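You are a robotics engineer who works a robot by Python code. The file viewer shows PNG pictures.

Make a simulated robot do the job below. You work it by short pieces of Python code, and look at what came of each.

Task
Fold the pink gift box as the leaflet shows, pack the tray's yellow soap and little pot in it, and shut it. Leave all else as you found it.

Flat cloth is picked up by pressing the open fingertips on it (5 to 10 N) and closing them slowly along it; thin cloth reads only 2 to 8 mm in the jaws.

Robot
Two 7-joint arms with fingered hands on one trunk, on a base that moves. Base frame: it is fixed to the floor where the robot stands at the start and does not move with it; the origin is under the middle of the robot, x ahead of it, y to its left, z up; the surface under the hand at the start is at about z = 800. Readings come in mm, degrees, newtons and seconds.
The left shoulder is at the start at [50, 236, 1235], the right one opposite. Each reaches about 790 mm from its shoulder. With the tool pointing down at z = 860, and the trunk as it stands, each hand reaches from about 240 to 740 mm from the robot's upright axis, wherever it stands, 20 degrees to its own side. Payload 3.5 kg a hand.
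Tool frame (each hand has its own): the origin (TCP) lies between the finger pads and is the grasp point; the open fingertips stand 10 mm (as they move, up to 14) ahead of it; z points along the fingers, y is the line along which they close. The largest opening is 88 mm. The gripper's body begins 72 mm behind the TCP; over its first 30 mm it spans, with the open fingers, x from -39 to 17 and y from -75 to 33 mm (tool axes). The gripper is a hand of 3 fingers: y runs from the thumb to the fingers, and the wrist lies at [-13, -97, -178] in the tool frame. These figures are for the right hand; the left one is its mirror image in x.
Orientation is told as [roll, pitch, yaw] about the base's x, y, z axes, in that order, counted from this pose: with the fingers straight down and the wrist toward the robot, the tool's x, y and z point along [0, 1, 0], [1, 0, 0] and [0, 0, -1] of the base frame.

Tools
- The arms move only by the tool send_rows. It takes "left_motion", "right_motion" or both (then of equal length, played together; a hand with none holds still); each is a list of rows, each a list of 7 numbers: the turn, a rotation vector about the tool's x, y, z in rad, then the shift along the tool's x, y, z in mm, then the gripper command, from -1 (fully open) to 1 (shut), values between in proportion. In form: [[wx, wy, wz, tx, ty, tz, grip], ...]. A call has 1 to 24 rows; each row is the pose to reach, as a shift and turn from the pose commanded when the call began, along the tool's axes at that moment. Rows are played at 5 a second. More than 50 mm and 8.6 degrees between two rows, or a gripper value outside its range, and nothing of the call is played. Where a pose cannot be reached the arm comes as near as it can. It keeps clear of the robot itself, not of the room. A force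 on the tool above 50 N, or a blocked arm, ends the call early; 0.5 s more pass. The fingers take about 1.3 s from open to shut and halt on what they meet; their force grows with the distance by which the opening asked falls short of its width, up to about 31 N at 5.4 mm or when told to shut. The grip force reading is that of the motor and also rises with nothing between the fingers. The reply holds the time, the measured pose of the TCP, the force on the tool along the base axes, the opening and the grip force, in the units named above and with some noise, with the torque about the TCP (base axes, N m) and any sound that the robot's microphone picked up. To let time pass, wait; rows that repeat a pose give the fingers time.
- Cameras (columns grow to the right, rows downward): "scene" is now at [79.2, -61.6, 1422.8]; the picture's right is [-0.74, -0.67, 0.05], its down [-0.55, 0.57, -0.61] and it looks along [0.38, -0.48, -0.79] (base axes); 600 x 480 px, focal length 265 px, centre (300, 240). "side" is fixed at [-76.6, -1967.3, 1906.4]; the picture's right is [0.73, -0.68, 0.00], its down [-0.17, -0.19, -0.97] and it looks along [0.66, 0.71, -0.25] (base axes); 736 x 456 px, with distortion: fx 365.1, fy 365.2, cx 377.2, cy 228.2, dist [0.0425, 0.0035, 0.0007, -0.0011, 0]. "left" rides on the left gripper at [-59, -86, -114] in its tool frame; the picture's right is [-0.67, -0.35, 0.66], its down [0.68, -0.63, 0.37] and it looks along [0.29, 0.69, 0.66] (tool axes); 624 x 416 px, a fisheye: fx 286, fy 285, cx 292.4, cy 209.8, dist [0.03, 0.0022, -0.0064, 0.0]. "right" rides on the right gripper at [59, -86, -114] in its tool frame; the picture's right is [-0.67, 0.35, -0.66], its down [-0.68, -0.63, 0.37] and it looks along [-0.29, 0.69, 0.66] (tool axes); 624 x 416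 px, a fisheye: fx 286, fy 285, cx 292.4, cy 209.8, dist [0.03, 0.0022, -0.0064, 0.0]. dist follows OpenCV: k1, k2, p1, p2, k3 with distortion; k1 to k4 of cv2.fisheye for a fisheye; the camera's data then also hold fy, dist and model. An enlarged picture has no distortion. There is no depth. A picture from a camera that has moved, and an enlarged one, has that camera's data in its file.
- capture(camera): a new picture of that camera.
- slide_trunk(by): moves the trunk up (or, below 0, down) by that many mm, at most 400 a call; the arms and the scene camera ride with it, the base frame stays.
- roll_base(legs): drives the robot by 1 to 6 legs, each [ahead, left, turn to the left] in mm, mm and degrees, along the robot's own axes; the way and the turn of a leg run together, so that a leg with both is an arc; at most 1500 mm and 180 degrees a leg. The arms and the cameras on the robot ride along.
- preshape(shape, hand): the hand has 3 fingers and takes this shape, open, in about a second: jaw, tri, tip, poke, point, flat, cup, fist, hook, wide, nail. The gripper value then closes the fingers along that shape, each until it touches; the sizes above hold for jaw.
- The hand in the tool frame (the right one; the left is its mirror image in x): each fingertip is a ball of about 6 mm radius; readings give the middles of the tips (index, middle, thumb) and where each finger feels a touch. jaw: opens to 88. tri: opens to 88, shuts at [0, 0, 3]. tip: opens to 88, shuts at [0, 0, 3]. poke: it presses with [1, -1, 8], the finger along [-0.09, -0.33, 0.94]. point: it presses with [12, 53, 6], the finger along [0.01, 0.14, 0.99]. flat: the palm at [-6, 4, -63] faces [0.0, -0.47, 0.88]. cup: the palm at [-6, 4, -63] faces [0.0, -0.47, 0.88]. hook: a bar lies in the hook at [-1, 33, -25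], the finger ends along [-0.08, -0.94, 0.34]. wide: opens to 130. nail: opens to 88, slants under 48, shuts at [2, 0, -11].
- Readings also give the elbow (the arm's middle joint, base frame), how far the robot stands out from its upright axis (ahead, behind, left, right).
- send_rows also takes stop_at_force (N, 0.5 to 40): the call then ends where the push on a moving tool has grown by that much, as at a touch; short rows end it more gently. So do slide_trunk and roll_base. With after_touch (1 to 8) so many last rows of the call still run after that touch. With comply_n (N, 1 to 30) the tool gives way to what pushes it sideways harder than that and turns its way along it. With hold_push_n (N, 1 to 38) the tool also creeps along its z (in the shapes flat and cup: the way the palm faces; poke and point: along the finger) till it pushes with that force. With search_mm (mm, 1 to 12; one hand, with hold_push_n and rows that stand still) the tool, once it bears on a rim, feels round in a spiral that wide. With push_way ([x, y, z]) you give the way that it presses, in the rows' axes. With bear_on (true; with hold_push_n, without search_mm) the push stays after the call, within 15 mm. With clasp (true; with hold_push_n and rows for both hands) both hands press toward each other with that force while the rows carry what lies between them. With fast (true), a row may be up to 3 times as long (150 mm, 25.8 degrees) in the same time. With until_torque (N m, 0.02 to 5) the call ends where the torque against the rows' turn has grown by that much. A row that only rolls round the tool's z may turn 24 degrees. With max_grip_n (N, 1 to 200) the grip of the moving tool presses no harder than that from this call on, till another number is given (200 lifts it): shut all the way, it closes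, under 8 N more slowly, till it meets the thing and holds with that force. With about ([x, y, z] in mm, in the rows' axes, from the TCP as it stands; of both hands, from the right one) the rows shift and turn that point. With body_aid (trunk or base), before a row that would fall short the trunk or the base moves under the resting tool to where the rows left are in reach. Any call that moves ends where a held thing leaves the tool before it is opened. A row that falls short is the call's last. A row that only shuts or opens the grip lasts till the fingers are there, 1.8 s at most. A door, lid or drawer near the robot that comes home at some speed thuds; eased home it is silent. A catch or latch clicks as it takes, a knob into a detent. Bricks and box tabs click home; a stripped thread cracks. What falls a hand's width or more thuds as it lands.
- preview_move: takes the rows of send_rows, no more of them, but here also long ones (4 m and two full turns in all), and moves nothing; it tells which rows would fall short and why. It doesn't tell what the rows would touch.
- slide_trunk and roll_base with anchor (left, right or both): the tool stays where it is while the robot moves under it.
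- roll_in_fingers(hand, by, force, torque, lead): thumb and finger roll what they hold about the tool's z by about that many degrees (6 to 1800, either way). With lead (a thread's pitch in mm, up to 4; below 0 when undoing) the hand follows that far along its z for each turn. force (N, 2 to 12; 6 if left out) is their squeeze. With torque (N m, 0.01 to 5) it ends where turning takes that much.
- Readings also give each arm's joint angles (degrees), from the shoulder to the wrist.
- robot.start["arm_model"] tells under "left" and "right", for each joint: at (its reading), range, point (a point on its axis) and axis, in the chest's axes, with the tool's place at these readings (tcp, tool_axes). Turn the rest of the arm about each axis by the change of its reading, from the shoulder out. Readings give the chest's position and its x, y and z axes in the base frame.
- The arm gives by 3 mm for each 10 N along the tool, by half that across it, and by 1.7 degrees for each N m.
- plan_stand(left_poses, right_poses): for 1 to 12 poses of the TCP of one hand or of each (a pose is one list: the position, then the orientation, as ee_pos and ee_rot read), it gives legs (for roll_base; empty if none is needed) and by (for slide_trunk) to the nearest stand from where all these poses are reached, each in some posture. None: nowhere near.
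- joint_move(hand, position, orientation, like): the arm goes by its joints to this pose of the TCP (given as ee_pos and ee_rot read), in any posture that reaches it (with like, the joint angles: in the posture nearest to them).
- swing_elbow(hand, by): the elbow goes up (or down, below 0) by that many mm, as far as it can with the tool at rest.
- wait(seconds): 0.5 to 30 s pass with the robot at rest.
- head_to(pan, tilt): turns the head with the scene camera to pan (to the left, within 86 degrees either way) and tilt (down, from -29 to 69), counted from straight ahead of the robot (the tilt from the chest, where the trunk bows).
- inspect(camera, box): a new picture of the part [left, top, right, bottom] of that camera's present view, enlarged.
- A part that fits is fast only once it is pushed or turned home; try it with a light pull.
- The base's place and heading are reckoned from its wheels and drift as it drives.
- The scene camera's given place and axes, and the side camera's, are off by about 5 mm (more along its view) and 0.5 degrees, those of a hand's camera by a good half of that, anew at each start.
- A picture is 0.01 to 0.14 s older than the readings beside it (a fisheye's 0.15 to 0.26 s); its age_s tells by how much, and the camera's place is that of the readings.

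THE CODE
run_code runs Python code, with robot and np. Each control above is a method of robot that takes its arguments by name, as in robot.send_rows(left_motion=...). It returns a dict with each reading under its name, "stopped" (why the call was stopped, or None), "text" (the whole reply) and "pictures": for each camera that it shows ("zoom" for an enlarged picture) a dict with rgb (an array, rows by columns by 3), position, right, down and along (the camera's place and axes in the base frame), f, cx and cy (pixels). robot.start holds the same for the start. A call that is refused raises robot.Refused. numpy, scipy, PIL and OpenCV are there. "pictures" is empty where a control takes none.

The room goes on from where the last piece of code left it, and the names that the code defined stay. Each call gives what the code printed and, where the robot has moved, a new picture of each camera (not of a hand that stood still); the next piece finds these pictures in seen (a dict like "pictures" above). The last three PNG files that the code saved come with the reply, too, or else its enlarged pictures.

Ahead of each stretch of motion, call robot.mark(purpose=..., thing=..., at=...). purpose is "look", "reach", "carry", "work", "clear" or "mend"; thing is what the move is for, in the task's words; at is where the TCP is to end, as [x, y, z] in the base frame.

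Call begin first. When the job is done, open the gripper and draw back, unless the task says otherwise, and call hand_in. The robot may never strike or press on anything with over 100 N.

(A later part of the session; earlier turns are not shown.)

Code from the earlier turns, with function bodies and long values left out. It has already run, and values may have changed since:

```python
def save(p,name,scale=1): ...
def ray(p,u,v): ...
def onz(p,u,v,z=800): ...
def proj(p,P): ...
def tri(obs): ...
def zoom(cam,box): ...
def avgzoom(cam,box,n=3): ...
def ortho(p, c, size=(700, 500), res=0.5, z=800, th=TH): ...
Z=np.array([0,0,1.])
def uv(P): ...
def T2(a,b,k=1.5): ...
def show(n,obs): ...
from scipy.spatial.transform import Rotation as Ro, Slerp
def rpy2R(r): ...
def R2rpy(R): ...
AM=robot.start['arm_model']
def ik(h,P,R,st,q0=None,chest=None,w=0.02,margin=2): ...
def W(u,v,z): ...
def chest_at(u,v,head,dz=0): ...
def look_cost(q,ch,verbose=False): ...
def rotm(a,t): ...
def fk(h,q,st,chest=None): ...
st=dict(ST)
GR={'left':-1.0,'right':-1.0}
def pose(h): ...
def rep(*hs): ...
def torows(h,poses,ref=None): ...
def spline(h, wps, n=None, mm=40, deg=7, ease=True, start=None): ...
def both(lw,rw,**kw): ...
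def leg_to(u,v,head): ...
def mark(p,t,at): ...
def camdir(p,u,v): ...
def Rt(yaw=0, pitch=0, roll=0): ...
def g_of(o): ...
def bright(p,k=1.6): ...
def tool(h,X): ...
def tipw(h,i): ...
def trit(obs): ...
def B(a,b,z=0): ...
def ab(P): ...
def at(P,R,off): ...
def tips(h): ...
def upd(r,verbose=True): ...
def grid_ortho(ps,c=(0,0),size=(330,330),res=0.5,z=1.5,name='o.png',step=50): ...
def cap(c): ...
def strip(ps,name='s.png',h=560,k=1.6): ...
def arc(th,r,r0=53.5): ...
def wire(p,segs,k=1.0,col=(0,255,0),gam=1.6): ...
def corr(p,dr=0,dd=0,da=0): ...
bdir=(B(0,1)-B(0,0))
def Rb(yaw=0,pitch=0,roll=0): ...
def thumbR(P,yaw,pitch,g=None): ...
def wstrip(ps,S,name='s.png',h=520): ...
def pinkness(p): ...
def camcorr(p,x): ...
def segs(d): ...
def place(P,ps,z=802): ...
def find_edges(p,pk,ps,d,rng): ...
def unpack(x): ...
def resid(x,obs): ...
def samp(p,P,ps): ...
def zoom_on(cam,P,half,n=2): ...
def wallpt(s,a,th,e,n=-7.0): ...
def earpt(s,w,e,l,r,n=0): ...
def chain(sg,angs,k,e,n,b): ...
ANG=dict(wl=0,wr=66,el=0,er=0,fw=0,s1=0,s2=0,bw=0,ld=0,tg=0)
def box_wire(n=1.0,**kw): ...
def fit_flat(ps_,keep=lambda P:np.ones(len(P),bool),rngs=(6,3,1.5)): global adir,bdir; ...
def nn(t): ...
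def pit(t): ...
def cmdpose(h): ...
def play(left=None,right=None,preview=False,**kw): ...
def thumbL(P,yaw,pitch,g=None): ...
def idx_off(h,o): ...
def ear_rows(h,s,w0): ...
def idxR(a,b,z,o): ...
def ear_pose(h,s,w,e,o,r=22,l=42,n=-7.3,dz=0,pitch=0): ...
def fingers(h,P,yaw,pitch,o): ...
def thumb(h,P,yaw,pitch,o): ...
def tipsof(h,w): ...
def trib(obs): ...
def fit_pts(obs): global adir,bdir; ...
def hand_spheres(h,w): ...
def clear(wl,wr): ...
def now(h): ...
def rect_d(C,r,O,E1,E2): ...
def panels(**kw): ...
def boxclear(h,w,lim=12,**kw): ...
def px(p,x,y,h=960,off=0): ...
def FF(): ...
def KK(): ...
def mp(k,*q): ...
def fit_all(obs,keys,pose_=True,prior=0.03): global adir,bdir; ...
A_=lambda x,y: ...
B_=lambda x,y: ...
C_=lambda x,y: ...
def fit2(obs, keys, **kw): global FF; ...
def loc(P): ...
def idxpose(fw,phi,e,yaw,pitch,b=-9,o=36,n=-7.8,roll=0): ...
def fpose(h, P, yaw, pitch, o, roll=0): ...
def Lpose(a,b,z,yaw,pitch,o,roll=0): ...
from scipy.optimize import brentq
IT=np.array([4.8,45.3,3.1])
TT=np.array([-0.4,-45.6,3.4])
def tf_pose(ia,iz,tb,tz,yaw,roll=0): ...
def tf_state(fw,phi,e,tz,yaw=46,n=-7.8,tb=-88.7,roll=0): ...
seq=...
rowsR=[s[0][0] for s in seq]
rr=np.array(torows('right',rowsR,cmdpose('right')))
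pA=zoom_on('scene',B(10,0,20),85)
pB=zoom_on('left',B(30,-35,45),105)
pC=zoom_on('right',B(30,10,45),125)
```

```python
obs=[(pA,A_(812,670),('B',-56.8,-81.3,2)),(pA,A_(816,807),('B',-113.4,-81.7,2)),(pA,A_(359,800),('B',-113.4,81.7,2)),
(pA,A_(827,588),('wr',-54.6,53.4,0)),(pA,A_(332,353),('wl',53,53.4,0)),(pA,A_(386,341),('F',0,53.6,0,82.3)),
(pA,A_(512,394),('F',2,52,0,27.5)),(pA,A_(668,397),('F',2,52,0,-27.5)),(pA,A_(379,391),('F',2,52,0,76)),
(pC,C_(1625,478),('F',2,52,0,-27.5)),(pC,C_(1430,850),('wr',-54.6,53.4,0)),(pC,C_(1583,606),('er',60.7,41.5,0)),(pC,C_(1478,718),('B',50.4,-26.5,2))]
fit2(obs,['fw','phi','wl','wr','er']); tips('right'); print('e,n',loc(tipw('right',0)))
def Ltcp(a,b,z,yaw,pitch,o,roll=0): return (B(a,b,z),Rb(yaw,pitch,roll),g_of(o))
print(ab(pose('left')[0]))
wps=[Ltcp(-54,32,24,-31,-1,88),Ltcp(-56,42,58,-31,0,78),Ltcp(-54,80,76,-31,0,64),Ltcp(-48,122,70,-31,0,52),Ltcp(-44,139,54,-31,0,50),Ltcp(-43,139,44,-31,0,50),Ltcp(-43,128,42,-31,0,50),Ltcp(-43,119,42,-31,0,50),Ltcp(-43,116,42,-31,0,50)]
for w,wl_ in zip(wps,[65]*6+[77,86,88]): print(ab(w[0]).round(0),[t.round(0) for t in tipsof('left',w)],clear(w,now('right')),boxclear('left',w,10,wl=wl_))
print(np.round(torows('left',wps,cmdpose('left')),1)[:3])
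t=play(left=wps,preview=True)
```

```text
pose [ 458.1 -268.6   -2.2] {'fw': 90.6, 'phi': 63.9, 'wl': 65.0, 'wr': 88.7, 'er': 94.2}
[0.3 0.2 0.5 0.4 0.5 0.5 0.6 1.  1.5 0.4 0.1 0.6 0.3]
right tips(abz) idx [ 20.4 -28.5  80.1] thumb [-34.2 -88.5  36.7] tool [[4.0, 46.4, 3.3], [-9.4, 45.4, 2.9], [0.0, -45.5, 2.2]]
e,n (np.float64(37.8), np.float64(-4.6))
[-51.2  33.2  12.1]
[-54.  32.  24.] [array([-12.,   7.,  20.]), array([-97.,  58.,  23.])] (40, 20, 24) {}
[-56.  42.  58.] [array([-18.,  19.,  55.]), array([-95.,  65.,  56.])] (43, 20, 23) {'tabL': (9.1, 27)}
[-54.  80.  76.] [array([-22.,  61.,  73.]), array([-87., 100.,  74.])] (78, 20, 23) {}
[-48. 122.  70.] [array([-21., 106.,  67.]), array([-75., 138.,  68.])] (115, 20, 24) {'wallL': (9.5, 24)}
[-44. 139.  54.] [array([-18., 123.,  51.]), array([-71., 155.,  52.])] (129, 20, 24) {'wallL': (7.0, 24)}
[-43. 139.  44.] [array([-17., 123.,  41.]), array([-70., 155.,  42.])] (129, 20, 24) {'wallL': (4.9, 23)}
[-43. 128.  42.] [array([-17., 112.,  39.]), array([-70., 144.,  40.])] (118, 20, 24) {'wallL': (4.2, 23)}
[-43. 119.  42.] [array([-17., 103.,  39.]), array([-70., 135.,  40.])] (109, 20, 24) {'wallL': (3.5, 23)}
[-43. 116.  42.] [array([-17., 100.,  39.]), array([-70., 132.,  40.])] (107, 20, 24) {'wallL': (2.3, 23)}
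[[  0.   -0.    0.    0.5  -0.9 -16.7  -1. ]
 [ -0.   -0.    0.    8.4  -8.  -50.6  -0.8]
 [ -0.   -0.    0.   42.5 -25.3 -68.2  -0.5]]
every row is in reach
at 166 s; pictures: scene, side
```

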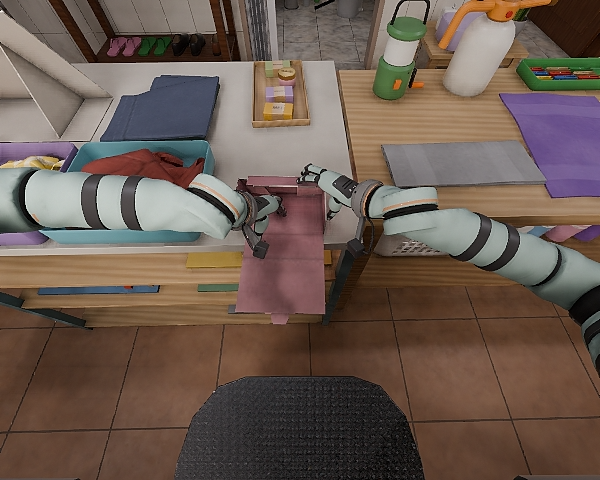

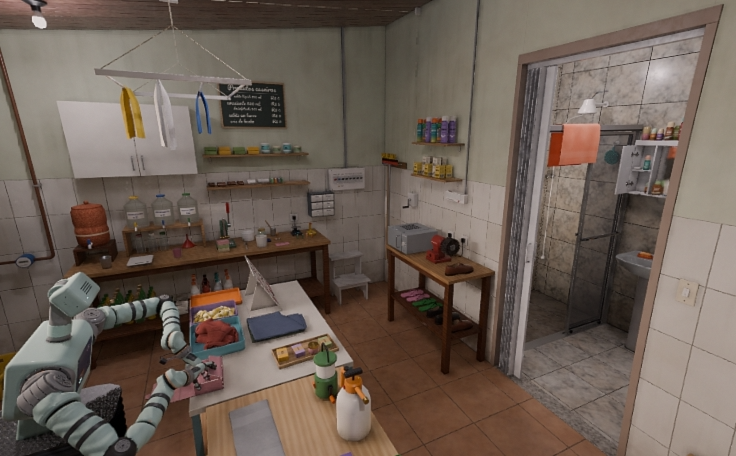

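```python
wps=[Ltcp(-54,32,24,-31,-1,88),Ltcp(-56,42,58,-31,0,78),Ltcp(-54,80,76,-31,0,64),Ltcp(-48,120,71,-31,0,52),Ltcp(-44,138,56,-31,0,50),Ltcp(-43,138,44,-31,0,50),Ltcp(-43,128,42,-31,0,50),Ltcp(-43,119,42,-31,0,50),Ltcp(-43,114.5,42,-31,0,50)]
mark('work','pink gift box: left side wall upright',wps[-1][0])
r=play(left=wps); rep(); tips('right'); tips('left')
ANG.update(el=95,wl=87)
pA=zoom_on('scene',B(10,0,20),85); pB=zoom_on('left',B(20,20,45),115); pC=zoom_on('right',B(30,10,45),125)
wstrip([pA],box_wire(0),'a.png',h=960); wstrip([pB,pC],box_wire(0),'b.png',h=960)
```

```text
* left_touch [[-10.7, 39.0, -14.2], None, None]
  * right_touch [[5.7, 41.6, 6.3], None, [3.9, -40.0, 3.7]]
left uv [ 419.2 -149.5  841.1] rpy [ -0.2   1.6 -50.4] F(uvz) [-0.1  1.   0.2] open 50.3 gf 0.1 q [ 80.  71. -78. 124.  70. -60.  69.]
right uv [ 448.4 -328.4  861.5] rpy [  0.1 -28.9  25.6] F(uvz) [-0.8 -0.2  3.1] open 76.2 gf 0.2 q [ 50.  49. -48. 120.  37. -50.  53.]
right tips(abz) idx [ 17.3 -28.5  79.7] thumb [-33.4 -85.6  37.3] tool [[4.8, 43.9, 2.9], [-9.4, 45.4, 2.9], [0.5, -43.3, 3.2]]
left tips(abz) idx [-19.2  98.3  35.6] thumb [-71.1 133.8  38.4] tool [[-4.1, 30.9, 4.2], [8.6, 31.1, 3.2], [-0.2, -32.0, 3.1]]
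at 168 s; pictures: scene, left, side, a.png, b.png
```

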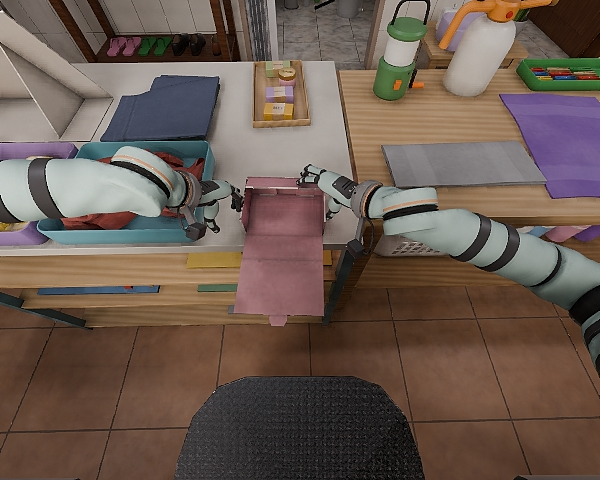

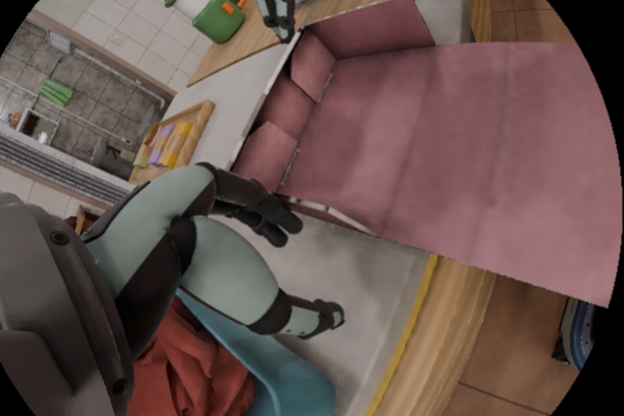

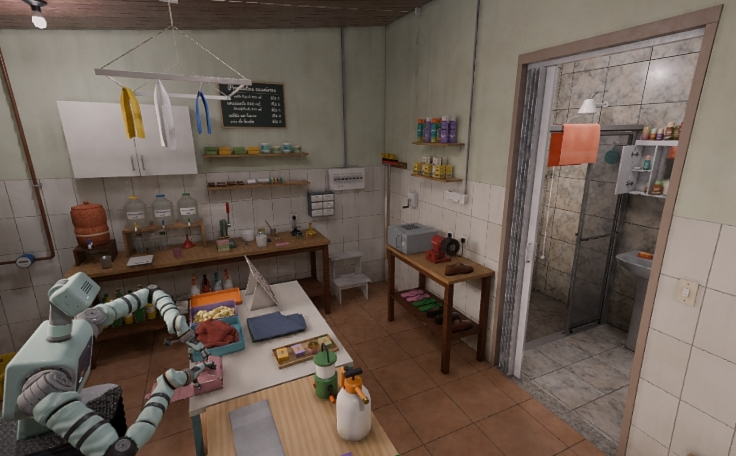

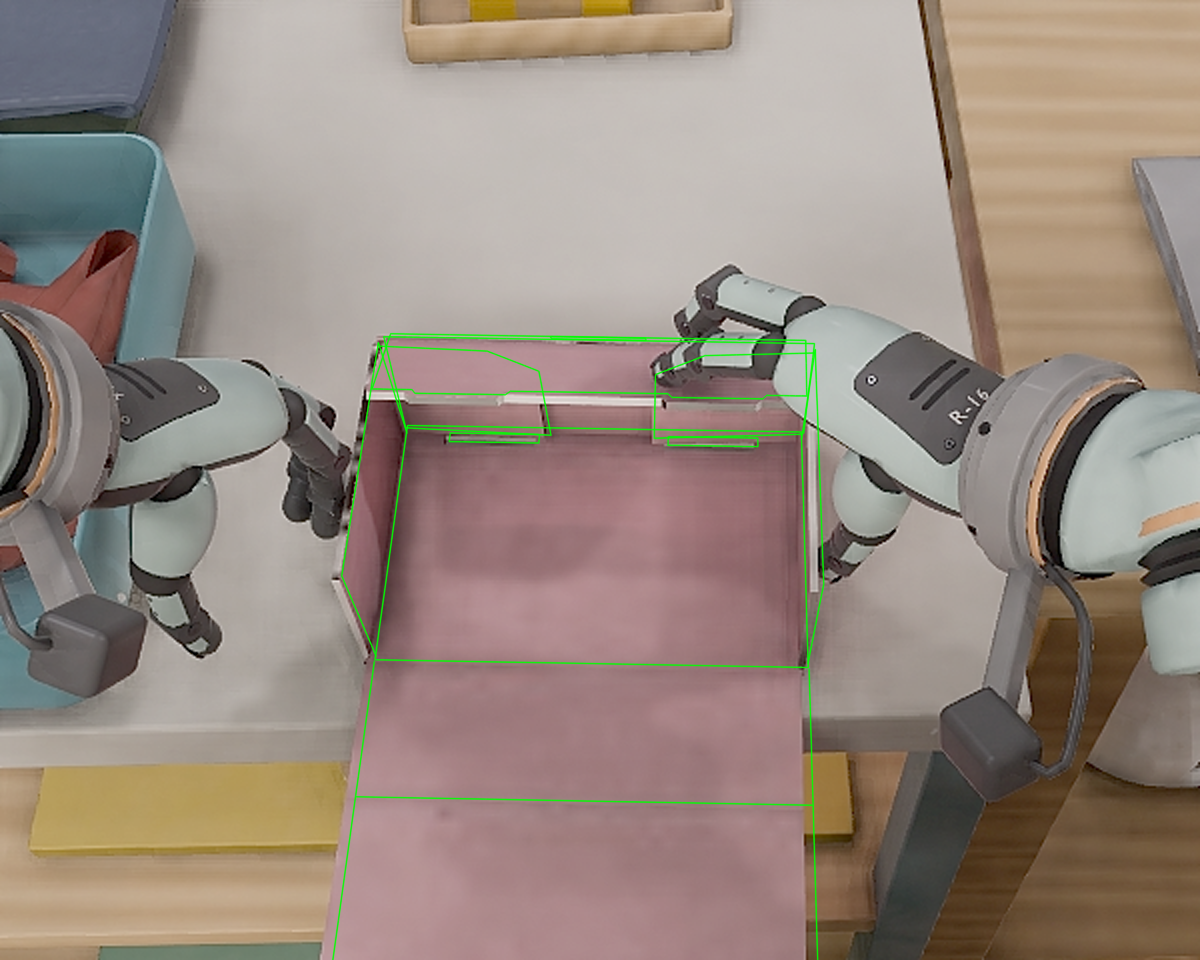

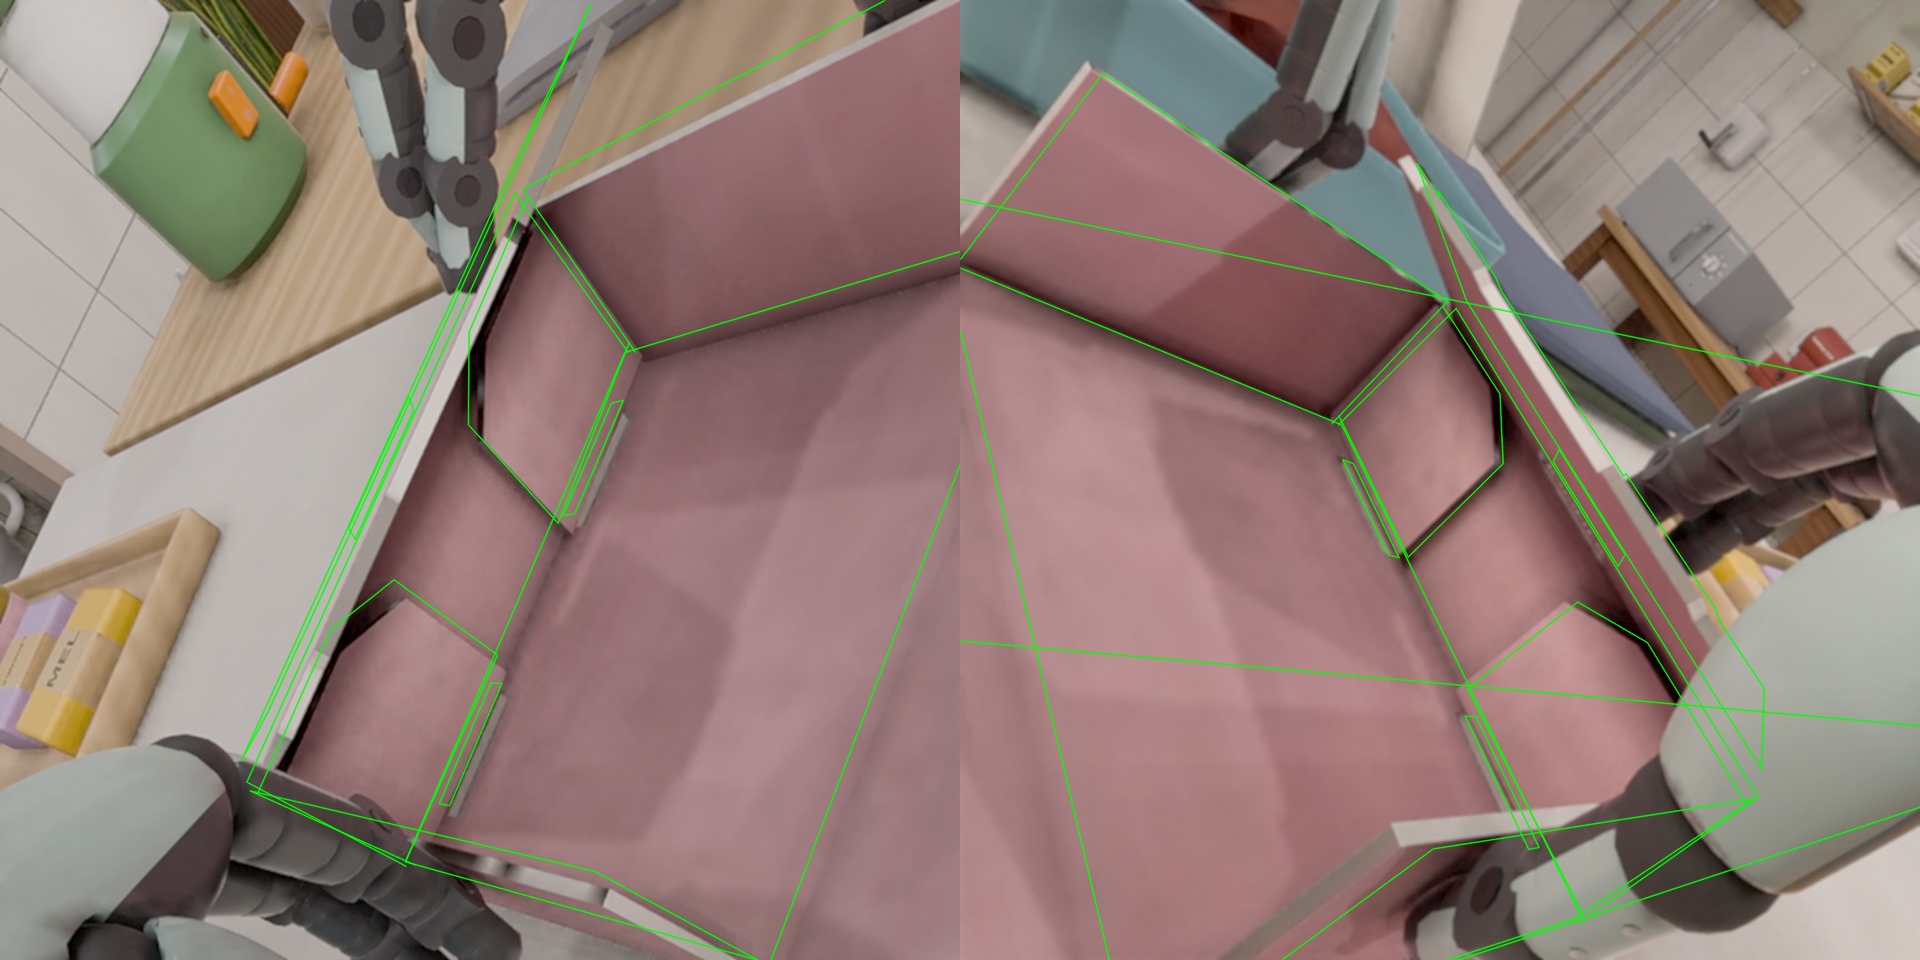

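```python
obs=[(pA,A_(804,668),('B',-56.8,-81.3,2)),(pA,A_(804,806),('B',-113.4,-81.7,2)),(pA,A_(347,794),('B',-113.4,81.7,2)),(pA,A_(369,660),('B',-56.8,81.3,2)),
(pA,A_(815,590),('wr',-54.6,53.4,0)),(pA,A_(336,579),('wl',-54.6,53.4,0)),(pA,A_(377,342),('wl',53,53.4,0)),
(pA,A_(504,399),('F',2,52,0,27.5)),(pA,A_(662,403),('F',2,52,0,-27.5)),(pA,A_(368,396),('F',2,52,0,76)),
(pC,C_(1607,470),('F',2,52,0,-27.5)),(pC,C_(1487,284),('F',2,52,0,27.5)),(pC,C_(1396,835),('wr',-54.6,53.4,0)),(pC,C_(1567,604),('er',60.7,41.5,0)),(pC,C_(1466,716),('B',50.4,-26.5,2)),(pC,C_(1346,461),('B',50.4,63.3,2)),(pC,C_(1088,66),('wl',-54.6,53.4,0)),(pC,C_(1497,465),('el',60.7,41.5,0)),
(pB,B_(455,815),('B',50.4,63.3,2)),(pB,B_(624,416),('B',50.4,-63.3,2))]
fit2(obs,['fw','phi','wl','wr','er','el']); tips('right'); print('e,n',loc(tipw('right',0)))
IT=np.array([4.8,44.5,3.0]); TT=np.array([0.3,-44,3.2])
seq=[]
for fw,phi,e,tz,n in[(90.5,75,37.5,34,-6.2),(90.5,87,36.5,30,-6.3),(90.5,99,35.5,26,-7),(90.5,108,35,23,-8.5),(90.5,113,34.6,22,-9.5)]:
    seq.append((tf_state(fw,phi,e,tz,45,n,tb=-88.3),fw,phi))
for (w,p),fw,phi in seq:
    print(round(p),ab(w[0]+w[1]@IT).round(0),ab(w[0]+w[1]@TT).round(0),clear(now('left'),w),boxclear('right',w,8,fw=fw,s1=phi/2,s2=phi/2,wr=89,er=92), 'wrist z',ab(w[0]+w[1]@[-13,-97,-178]).round(0))
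rowsR=[s[0][0] for s in seq]
print(np.round(torows('right',rowsR,cmdpose('right')),1)); t=play(right=rowsR,preview=True)
```

```text
pose [ 456.5 -267.1   -2.8] {'fw': 91.7, 'phi': 64.0, 'wl': 87.7, 'wr': 89.6, 'er': 94.1, 'el': 94.5}
[1.8 1.4 1.1 0.4 0.3 0.7 0.6 0.6 0.4 0.3 0.2 0.1 1.9 1.6 1.1 1.2 2.2 0.6 3.3 4.3]
right tips(abz) idx [ 19.2 -29.8  79.7] thumb [-30.9 -87.3  37.3] tool [[4.8, 43.9, 2.9], [-9.4, 45.4, 2.9], [0.5, -43.3, 3.2]]
e,n (np.float64(37.6), np.float64(-5.1))
27 [ 17. -30.  75.] [-35. -88.  34.] (106, 20, 24) {'inner': (-2.1, 24), 'tabR': (7.4, 24), 'wallR': (-0.9, 17)} wrist z [-118. -190.  171.]
24 [ 15. -28.  67.] [-38. -88.  30.] (104, 20, 24) {'inner': (-2.0, 24), 'wallR': (-0.9, 17)} wrist z [-116. -185.  173.]
22 [ 15. -27.  59.] [-40. -88.  26.] (104, 20, 24) {'inner': (-2.9, 31), 'wallR': (-0.8, 17)} wrist z [-113. -181.  174.]
21 [ 15. -27.  55.] [-40. -88.  23.] (104, 20, 24) {'inner': (-3.0, 31), 'wallR': (-0.8, 17)} wrist z [-112. -179.  173.]
20 [ 15. -26.  53.] [-40. -88.  22.] (104, 20, 24) {'inner': (-2.8, 31), 'wallR': (-0.8, 17)} wrist z [-110. -177.  174.]
[[  0.   -0.    0.    4.1  -4.2   0.7  -0.8]
 [  0.1  -0.    0.    6.4  -8.    5.3  -0.8]
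 [  0.1  -0.    0.    7.4 -10.8  10.1  -0.8]
 [  0.1  -0.    0.    7.7 -12.5  13.4  -0.8]
 [  0.1  -0.    0.    7.8 -13.1  14.9  -0.8]]
every row is in reach
at 168 s; pictures: scene, side
```

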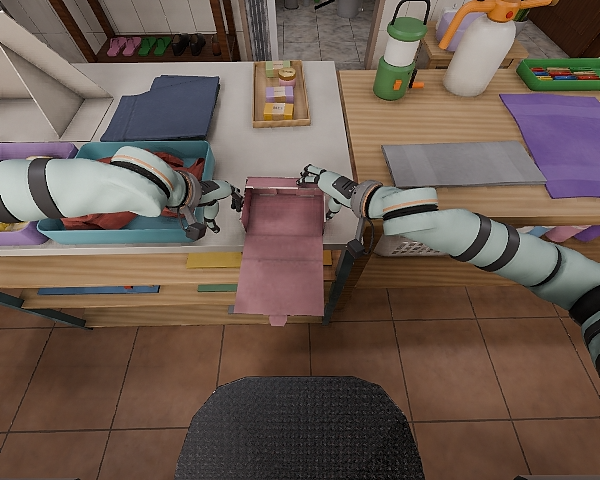

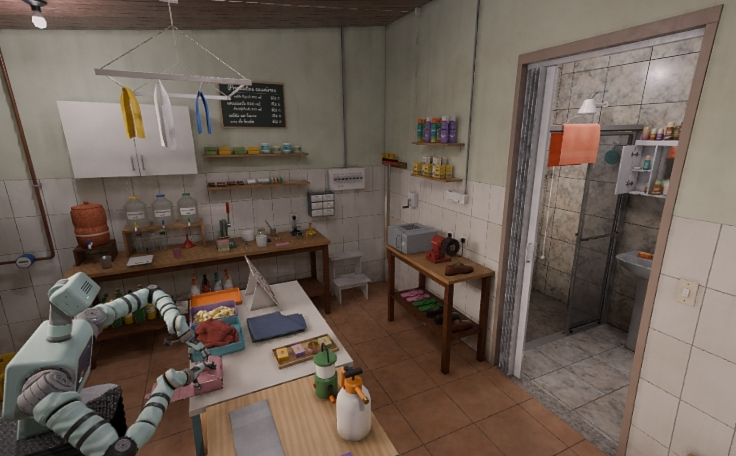

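```python
mark('work','pink gift box: roll the inner wall over the ears',rowsR[-1][0])
r=play(right=rowsR); rep(); tips('right')
ANG.update(fw=90.5,s1=56,s2=56,phi=112)
pA=zoom_on('scene',B(10,0,20),75); pB=zoom_on('left',B(20,10,35),115); pC=zoom_on('right',B(30,10,35),125)
wstrip([pA],box_wire(0),'a.png',h=960); strip([pA],'c.png',h=960); wstrip([pB,pC],box_wire(0),'b.png',h=960)
```

```text
* left_touch [[-11.6, 38.8, -13.7], None, None]
  * right_touch [None, [-12.8, 47.4, 9.1], [4.3, -37.9, 3.9]]
left uv [ 419.4 -150.4  840.9] rpy [ -0.2   1.6 -50.4] F(uvz) [0.6 0.6 0.1] open 51.0 gf 0.1 q [ 80.  71. -78. 124.  70. -60.  69.]
right uv [ 440.1 -327.   842.8] rpy [ -0.2 -20.8  25.1] F(uvz) [ 0.9 -2.5  5.1] open 75.0 gf 0.1 q [ 54.  48. -52. 120.  45. -58.  55.]
right tips(abz) idx [ 13.6 -27.1  53.6] thumb [-40.4 -87.6  24.3] tool [[4.4, 44.1, 4.6], [-10.2, 45.9, 2.8], [0.2, -42.0, 3.3]]
at 170 s; pictures: scene, right, side, a.png, c.png, b.png
```

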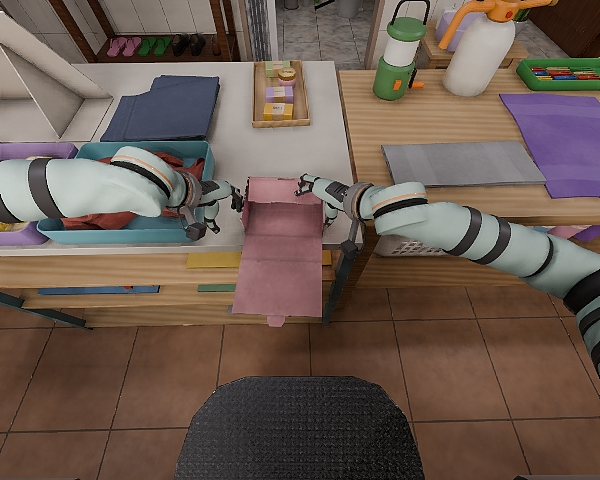

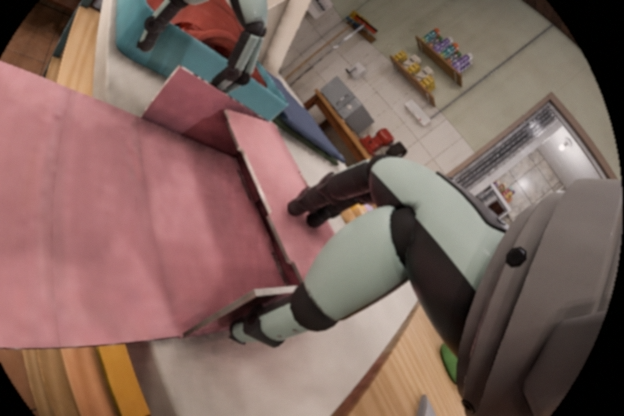

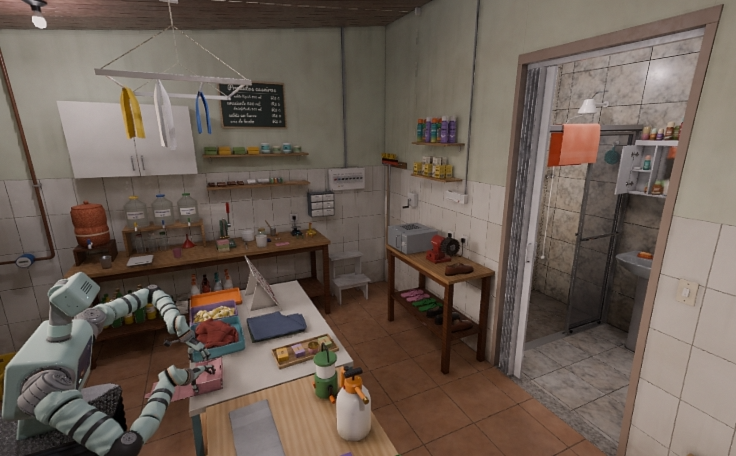

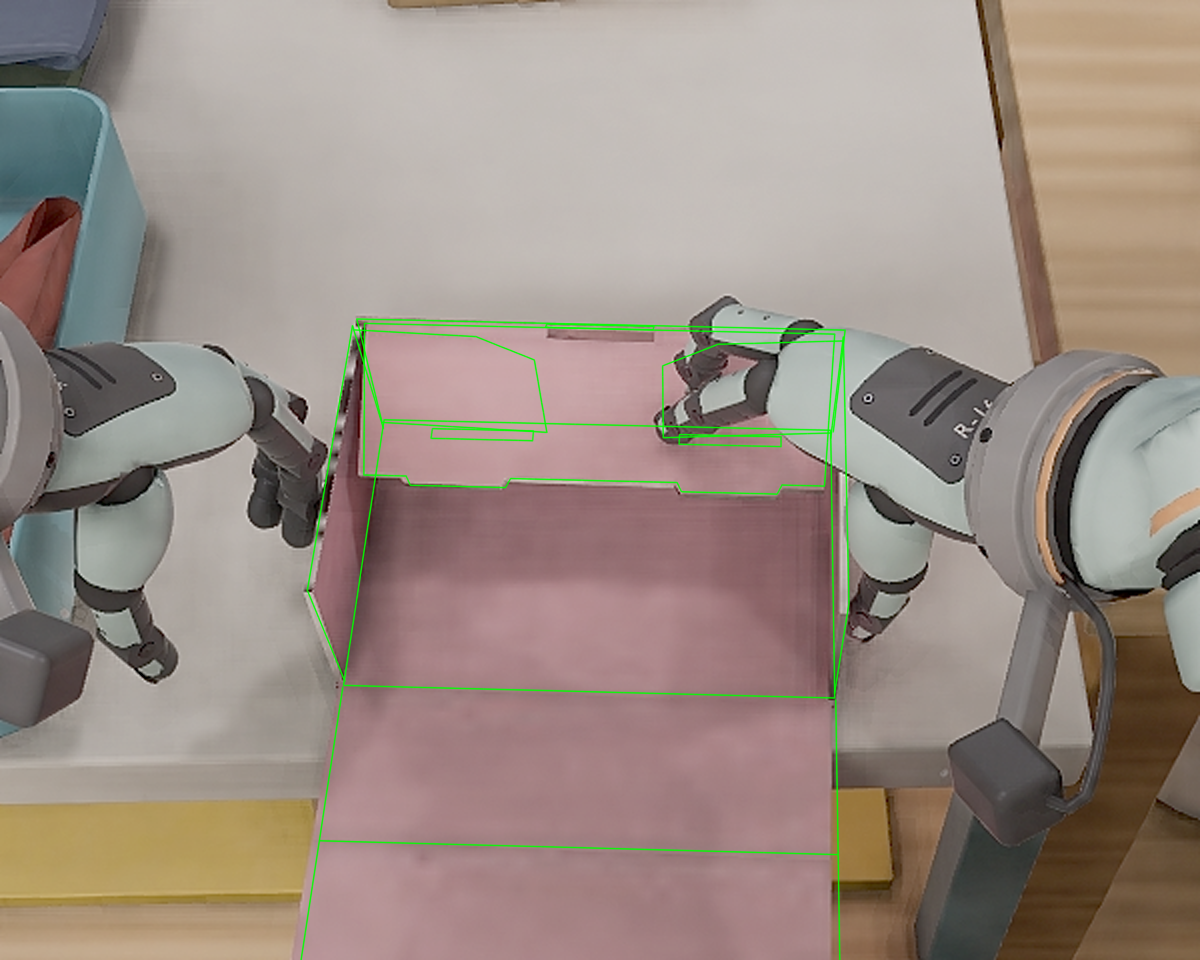

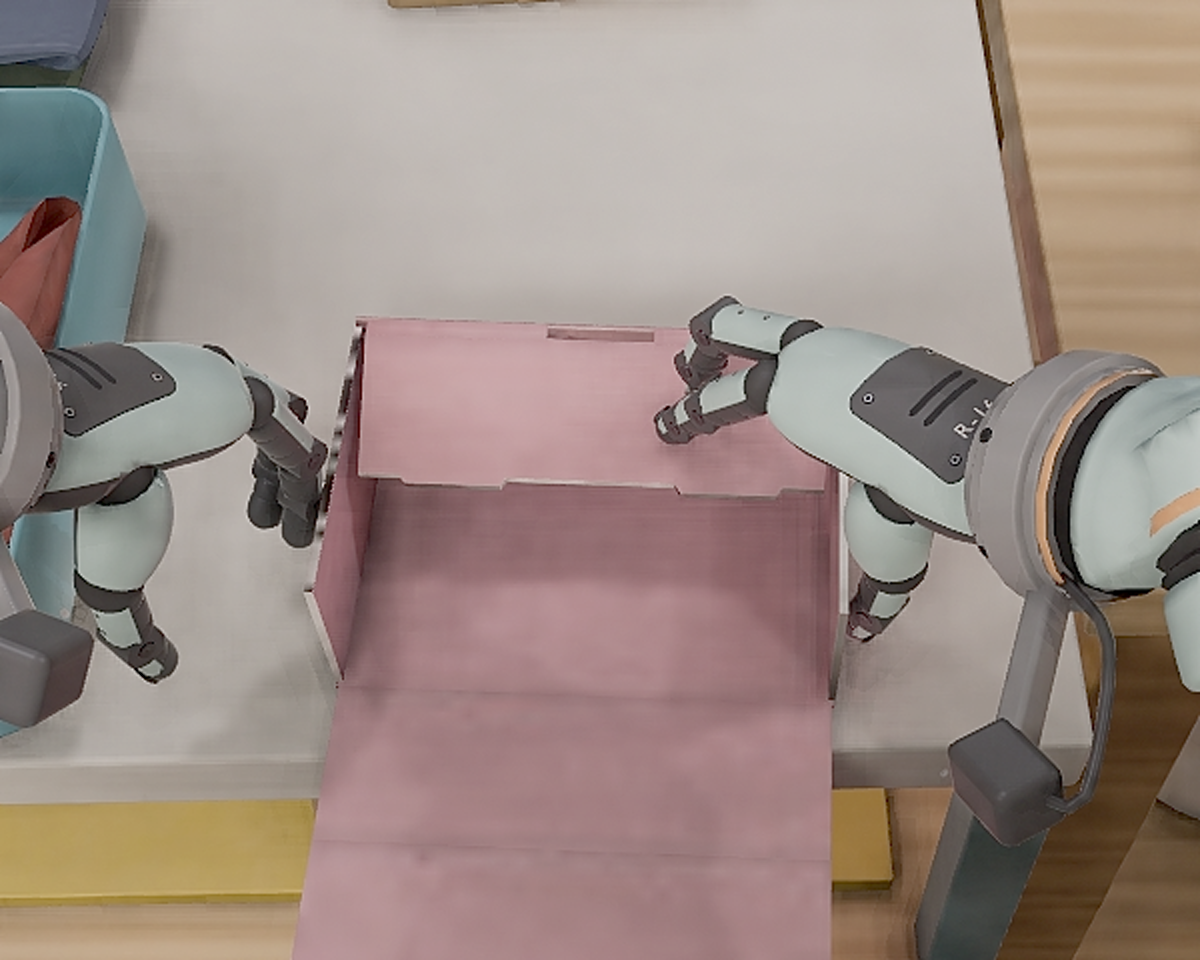

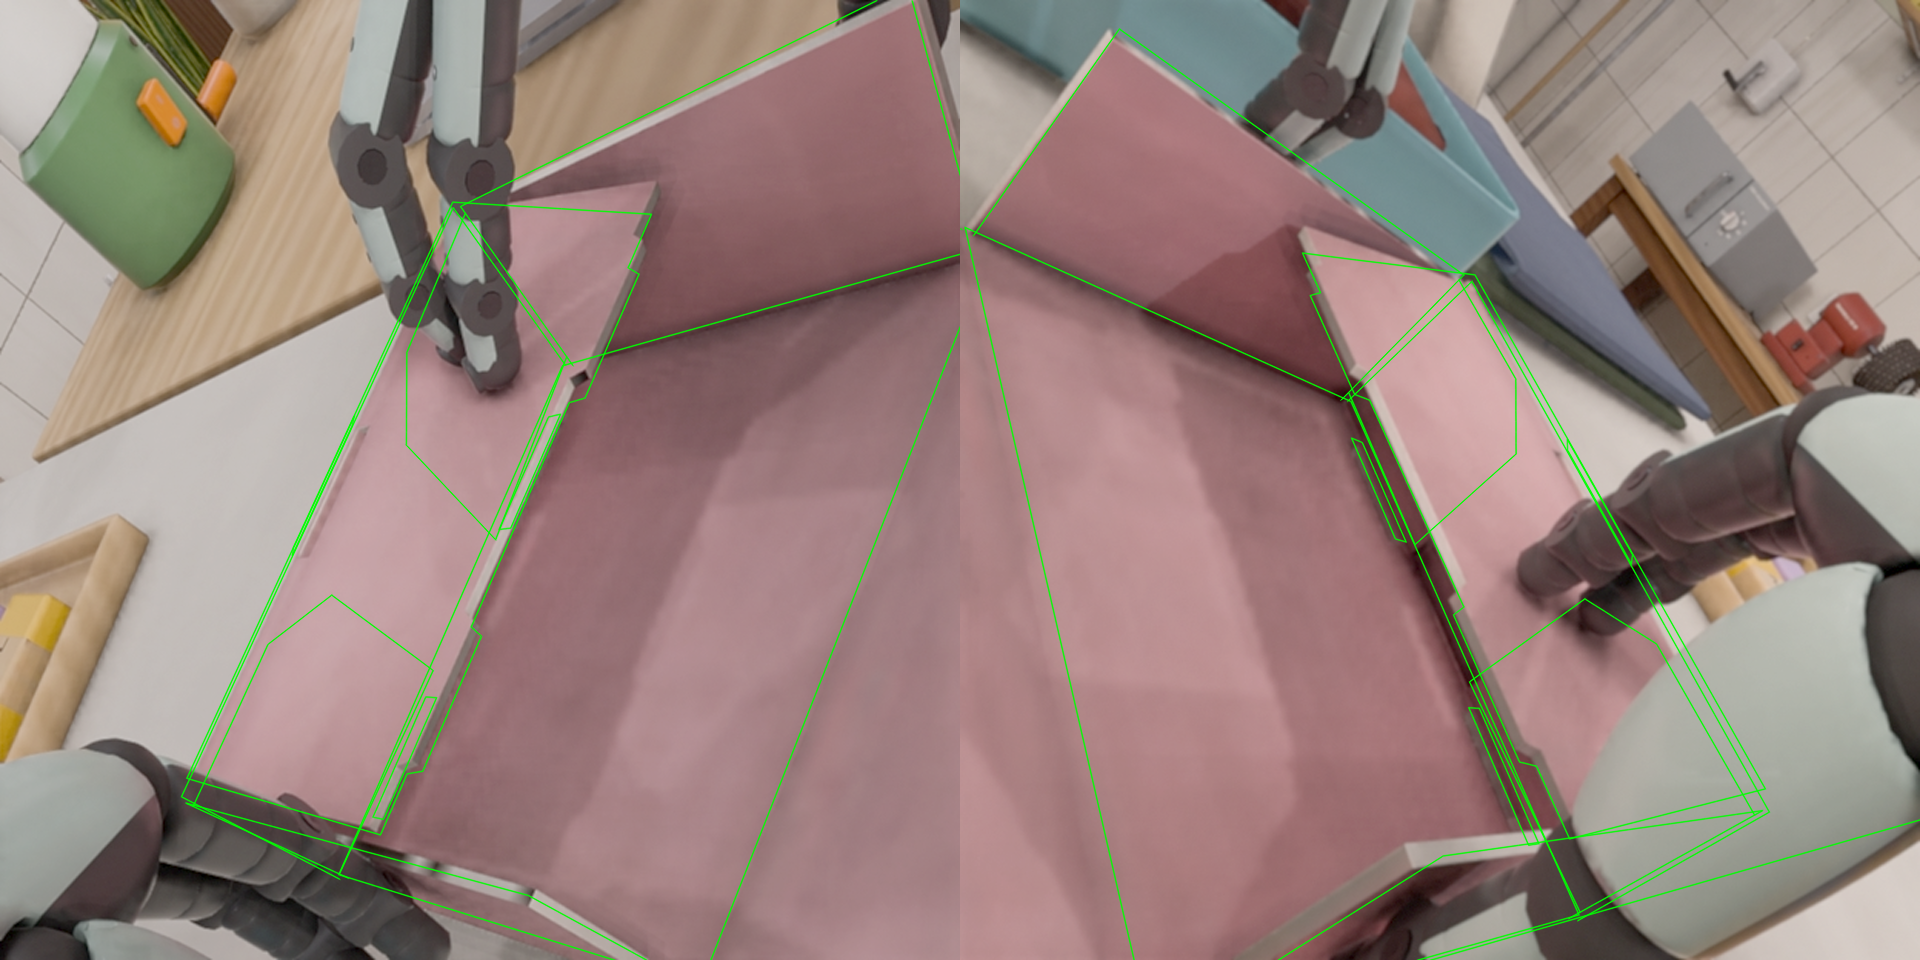

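```python
obs=[(pA,A_(830,704),('B',-56.8,-81.3,2)),(pA,A_(831,861),('B',-113.4,-81.7,2)),(pA,A_(312,841),('B',-113.4,81.7,2)),(pA,A_(340,686),('B',-56.8,81.3,2)),
(pA,A_(844,614),('wr',-54.6,53.4,0)),(pA,A_(308,590),('wl',-54.6,53.4,0)),(pA,A_(358,319),('F',0,53.6,0,82.3)),
(pA,A_(508,481),('F',2,52,0,27.5)),(pA,A_(676,487),('F',2,52,0,-27.5)),(pA,A_(360,474),('F',2,52,0,76)),(pA,A_(824,490),('F',2,52,0,-76)),
(pC,C_(1302,231),('F',2,52,0,76)),(pC,C_(1459,582),('F',2,52,0,-27.5)),(pC,C_(1408,855),('wr',-54.6,53.4,0)),(pC,C_(1111,35),('wl',-54.6,53.4,0)),
(pB,B_(658,186),('F',2,52,0,-76)),(pB,B_(532,898),('wl',-54.6,53.4,0))]
fit2(obs,['fw','phi','wl','wr']); tips('right')
def Lth(a,b,z,yaw,pitch,o,roll=0):
    R=Rb(yaw,pitch,roll); return (at(B(a,b,z),R,[0,-o/2-6.3,3]),R,g_of(o))
wr_=now('right')
for yaw in (-4,-10):
  for q,t_ in[((10,44,64,yaw,-9,48),196),((11,44,55,yaw,-9,45),196),((12,44,42,yaw,-6,43),213),((14,44,27,yaw,-2,41),227),((42.8,44,22,yaw,0,8.5),270)]:
    w=Lth(*q); qq,e_=ik('left',w[0],w[1],st); print(q,[t.round(0) for t in tipsof('left',w)],clear(w,wr_),boxclear('left',w,8,fw=91,s1=(t_-91)/2,s2=(t_-91)/2),qq.round(0),round(e_,1))
print(np.array(AM['left']['range']).round(0).tolist())
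```

```text
pose [ 454.6 -266.7   -3.7] {'fw': 91.7, 'phi': 105.4, 'wl': 89.4, 'wr': 89.5}
[0.7 0.4 0.3 0.4 0.6 0.5 1.3 0.7 0.6 0.4 0.3 0.5 1.5 1.6 2.2 1.4 0.7]
right tips(abz) idx [ 16.  -27.2  53.6] thumb [-37.  -88.5  24.3] tool [[4.4, 44.1, 4.6], [-10.2, 45.9, 2.8], [0.2, -42.0, 3.3]]
(10, 44, 64, -4, -9, 48) [array([69., 40., 55.]), array([11., 44., 65.])] (56, 0, 11) {'front': (5.0, 24)} [ 95.  46. -83.  97.  86. -80.  94.] 0.0
(11, 44, 55, -4, -9, 45) [array([67., 40., 46.]), array([12., 44., 56.])] (49, 0, 11) {'front': (2.9, 24), 'inner': (0.2, 17)} [ 94.  46. -83.  97.  85. -80.  94.] 0.0
(12, 44, 42, -4, -6, 43) [array([66., 40., 36.]), array([12., 44., 43.])] (40, 0, 11) {'front': (2.1, 24), 'inner': (-0.2, 17), 'tabL': (7.0, 17)} [ 91.  46. -82.  99.  79. -80.  97.] 0.0
(14, 44, 27, -4, -2, 41) [array([67., 40., 25.]), array([14., 44., 28.])] (33, 0, 11) {'front': (2.2, 24), 'inner': (-2.3, 17), 'tabL': (1.0, 17)} [ 87.  46. -81. 101.  71. -80. 100.] 0.0
(42.8, 44, 22, -4, 0, 8.5) [array([63., 43., 22.]), array([43., 44., 24.])] (27, 0, 18) {'front': (-1.5, 24), 'inner': (-2.5, 17), 'earL': (-1.9, 17)} [ 86.  45. -80.  99.  67. -79.  99.] 0.0
(10, 44, 64, -10, -9, 48) [array([68., 34., 55.]), array([11., 44., 65.])] (58, 17, 24) {'front': (3.7, 24)} [ 94.  47. -82.  97.  86. -78.  87.] 0.0
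(11, 44, 55, -10, -9, 45) [array([66., 34., 46.]), array([12., 44., 56.])] (54, 0, 11) {'front': (1.6, 24), 'inner': (0.2, 17)} [ 93.  46. -82.  97.  85. -77.  87.] 0.0
(12, 44, 42, -10, -6, 43) [array([66., 35., 36.]), array([12., 44., 43.])] (46, 0, 11) {'front': (0.9, 24), 'inner': (-0.2, 17), 'tabL': (7.0, 17), 'earL': (7.6, 24)} [ 90.  46. -81.  99.  79. -76.  89.] 0.0
(14, 44, 27, -10, -2, 41) [array([66., 35., 25.]), array([14., 44., 28.])] (41, 0, 11) {'front': (1.0, 24), 'inner': (-2.3, 17), 'tabL': (1.0, 17), 'earL': (7.9, 24)} [ 87.  47. -80. 101.  70. -75.  92.] 0.0
(42.8, 44, 22, -10, 0, 8.5) [array([63., 40., 22.]), array([43., 44., 24.])] (36, 0, 18) {'front': (-2.3, 24), 'inner': (-2.5, 17), 'earL': (-1.9, 17)} [ 85.  46. -79.  99.  67. -74.  91.] 0.0
[[-66.0, 170.0], [-23.0, 147.0], [-147.0, 147.0], [2.0, 144.0], [-164.0, 164.0], [-164.0, 164.0], [-172.0, 172.0]]
at 170 s; pictures: none, as the robot has not moved
```

```python
Pl,Rl=pose('left')
wps=[(Pl+bdir*5+Z*22,Rl,GR['left']),(B(-28,100,84),Rb(-24,-3),g_of(50)),(B(22,56,90),Rb(-10,-8),g_of(49)),Lth(9,44,76,-5,-9,48)]
rowsL=spline('left',wps,ease=False)+[Lth(10.5,44,60,-5,-9,47),Lth(11,44,50,-5,-8,45),Lth(12,44,40,-5,-6,44),Lth(13.5,44,32,-5,-3,44),Lth(14,44,29,-5,-2,44)]
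rowsL=[(p,R,max(min(g,g_of(45)),g_of(50))) for p,R,g in rowsL]
for k in range(len(rowsL)-5,len(rowsL)): rowsL[k]=(rowsL[k][0],rowsL[k][1],g_of(45))
Pc,Rc=cmdpose('right'); piv=Pc+Rc@np.array([-10.2,45.9,2.8]); Q=Ro.from_euler('z',2.5,degrees=True).as_matrix()
rowsR=[(piv+Q@(Pc-piv),Q@Rc,GR['right'])]
for w in rowsL: print([t.round(0) for t in tipsof('left',w)],round(44*(1-w[2])),clear(w,rowsR[0]),boxclear('left',w,8))
t=play(left=rowsL,right=rowsR,preview=True)
rr=np.array(torows('left',rowsL,cmdpose('left'))); print(np.linalg.norm(np.diff(np.vstack([np.zeros(7),rr]),axis=0)[:,3:6],axis=1).round(1))
```

```text
[array([-12., 101.,  68.]), array([-67., 130.,  72.])] 50 (109, 20, 20) {}
[array([ 7., 82., 81.]), array([-50., 104.,  86.])] 50 (93, 20, 20) {}
[array([27., 67., 83.]), array([-31.,  84.,  90.])] 49 (80, 24, 24) {}
[array([48., 53., 83.]), array([-11.,  64.,  93.])] 49 (72, 24, 24) {}
[array([68., 39., 67.]), array([10., 44., 77.])] 48 (61, 17, 23) {}
[array([67., 39., 51.]), array([12., 44., 61.])] 45 (57, 0, 11) {'front': (3.8, 24), 'inner': (5.3, 17)}
[array([67., 39., 42.]), array([12., 44., 51.])] 45 (49, 0, 11) {'front': (3.2, 24), 'inner': (-4.0, 17), 'tabL': (6.0, 17)}
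[array([68., 39., 34.]), array([12., 44., 42.])] 45 (43, 0, 11) {'front': (3.8, 24), 'inner': (-2.9, 17), 'tabL': (4.1, 17)}
[array([70., 39., 29.]), array([13., 44., 34.])] 45 (39, 0, 11) {'front': (5.3, 24), 'inner': (-3.6, 15)}
[array([70., 39., 27.]), array([14., 44., 31.])] 45 (38, 0, 11) {'front': (5.8, 24), 'inner': (-6.5, 15), 'tabL': (6.8, 15)}
every row is in reach
[31.7 31.7 26.7 26.9 30.6 16.   9.4  9.   6.7  2.5]
at 170 s; pictures: scene, side
```

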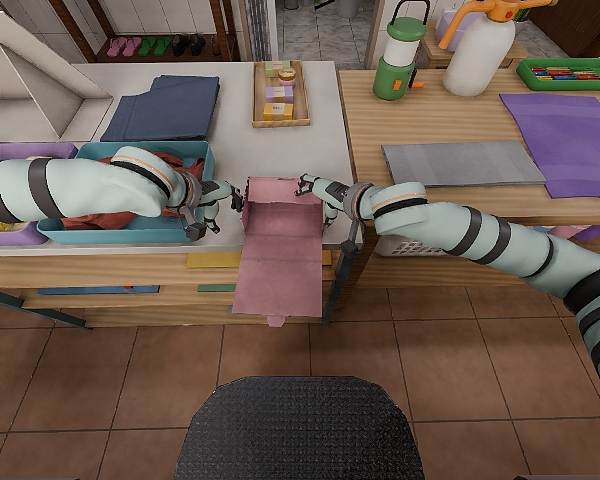

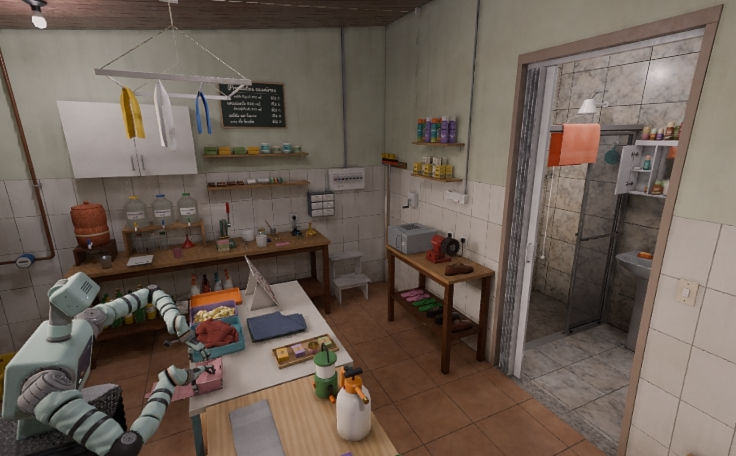

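```python
o_=43
wps=[(Pl+bdir*5+Z*22,Rl,g_of(o_)),(B(-28,100,84),Rb(-24,-3),g_of(o_)),(B(22,56,90),Rb(-10,-8),g_of(o_)),Lth(13,44,76,-5,-9,o_)]
rowsL=[(p,R,g_of(o_)) for p,R,g in spline('left',wps,ease=False)]+[Lth(13,44,60,-5,-9,o_),Lth(12.5,44,50,-5,-8,o_),Lth(12,44,40,-5,-6,o_),Lth(12,44,33,-5,-4,o_),Lth(12.5,44,31,-5,-3,o_)]
for w in rowsL[-6:]: print([t.round(0) for t in tipsof('left',w)],boxclear('left',w,8).get('front'))
mark('work','pink gift box: pinch astride the double wall',rowsL[-1][0])
r=play(left=rowsL,right=rowsR); rep(); tips('left'); tips('right')
ANG.update(fw=90,s1=66,s2=66,phi=132)
pA=zoom_on('scene',B(10,0,20),75); pB=zoom_on('left',B(30,10,35),115); pC=zoom_on('right',B(30,10,35),125)
wstrip([pA],box_wire(0),'a.png',h=960); wstrip([pB,pC],box_wire(0),'b.png',h=960)
```

```text
[array([67., 39., 67.]), array([14., 44., 77.])] None
[array([67., 39., 51.]), array([14., 44., 61.])] (3.4, 24)
[array([67., 39., 42.]), array([13., 44., 51.])] (2.8, 24)
[array([66., 39., 34.]), array([12., 44., 41.])] (2.3, 24)
[array([66., 39., 29.]), array([12., 44., 34.])] (2.3, 24)
[array([67., 39., 28.]), array([13., 44., 32.])] (2.8, 24)
  * left_touch [None, None, [0.1, -26.4, 7.2]]
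left uv [ 496.6 -227.8  834. ] rpy [ -0.1   3.  -26. ] F(uvz) [0.1 0.3 3.1] open 43.8 gf 0.0 q [ 91.  47. -84. 102.  73. -78. 100.]
right uv [ 441.  -328.2  839.9] rpy [  0.1 -20.6  27.5] F(uvz) [-0.4 -0.5  0.8] open 77.1 gf 0.0 q [ 54.  49. -52. 118.  47. -54.  51.]
left tips(abz) idx [65.1 34.6 28.3] thumb [10.5 44.2 32.9] tool [[-4.6, 26.4, 3.8], [9.3, 26.9, 3.2], [0.2, -29.0, 2.1]]
right tips(abz) idx [ 13.7 -26.3  52. ] thumb [-37.2 -93.6  20.2] tool [[6.3, 44.1, 3.1], [-9.7, 45.1, 3.9], [0.0, -45.9, 3.3]]
at 172 s; pictures: scene, left, side, a.png, b.png
```

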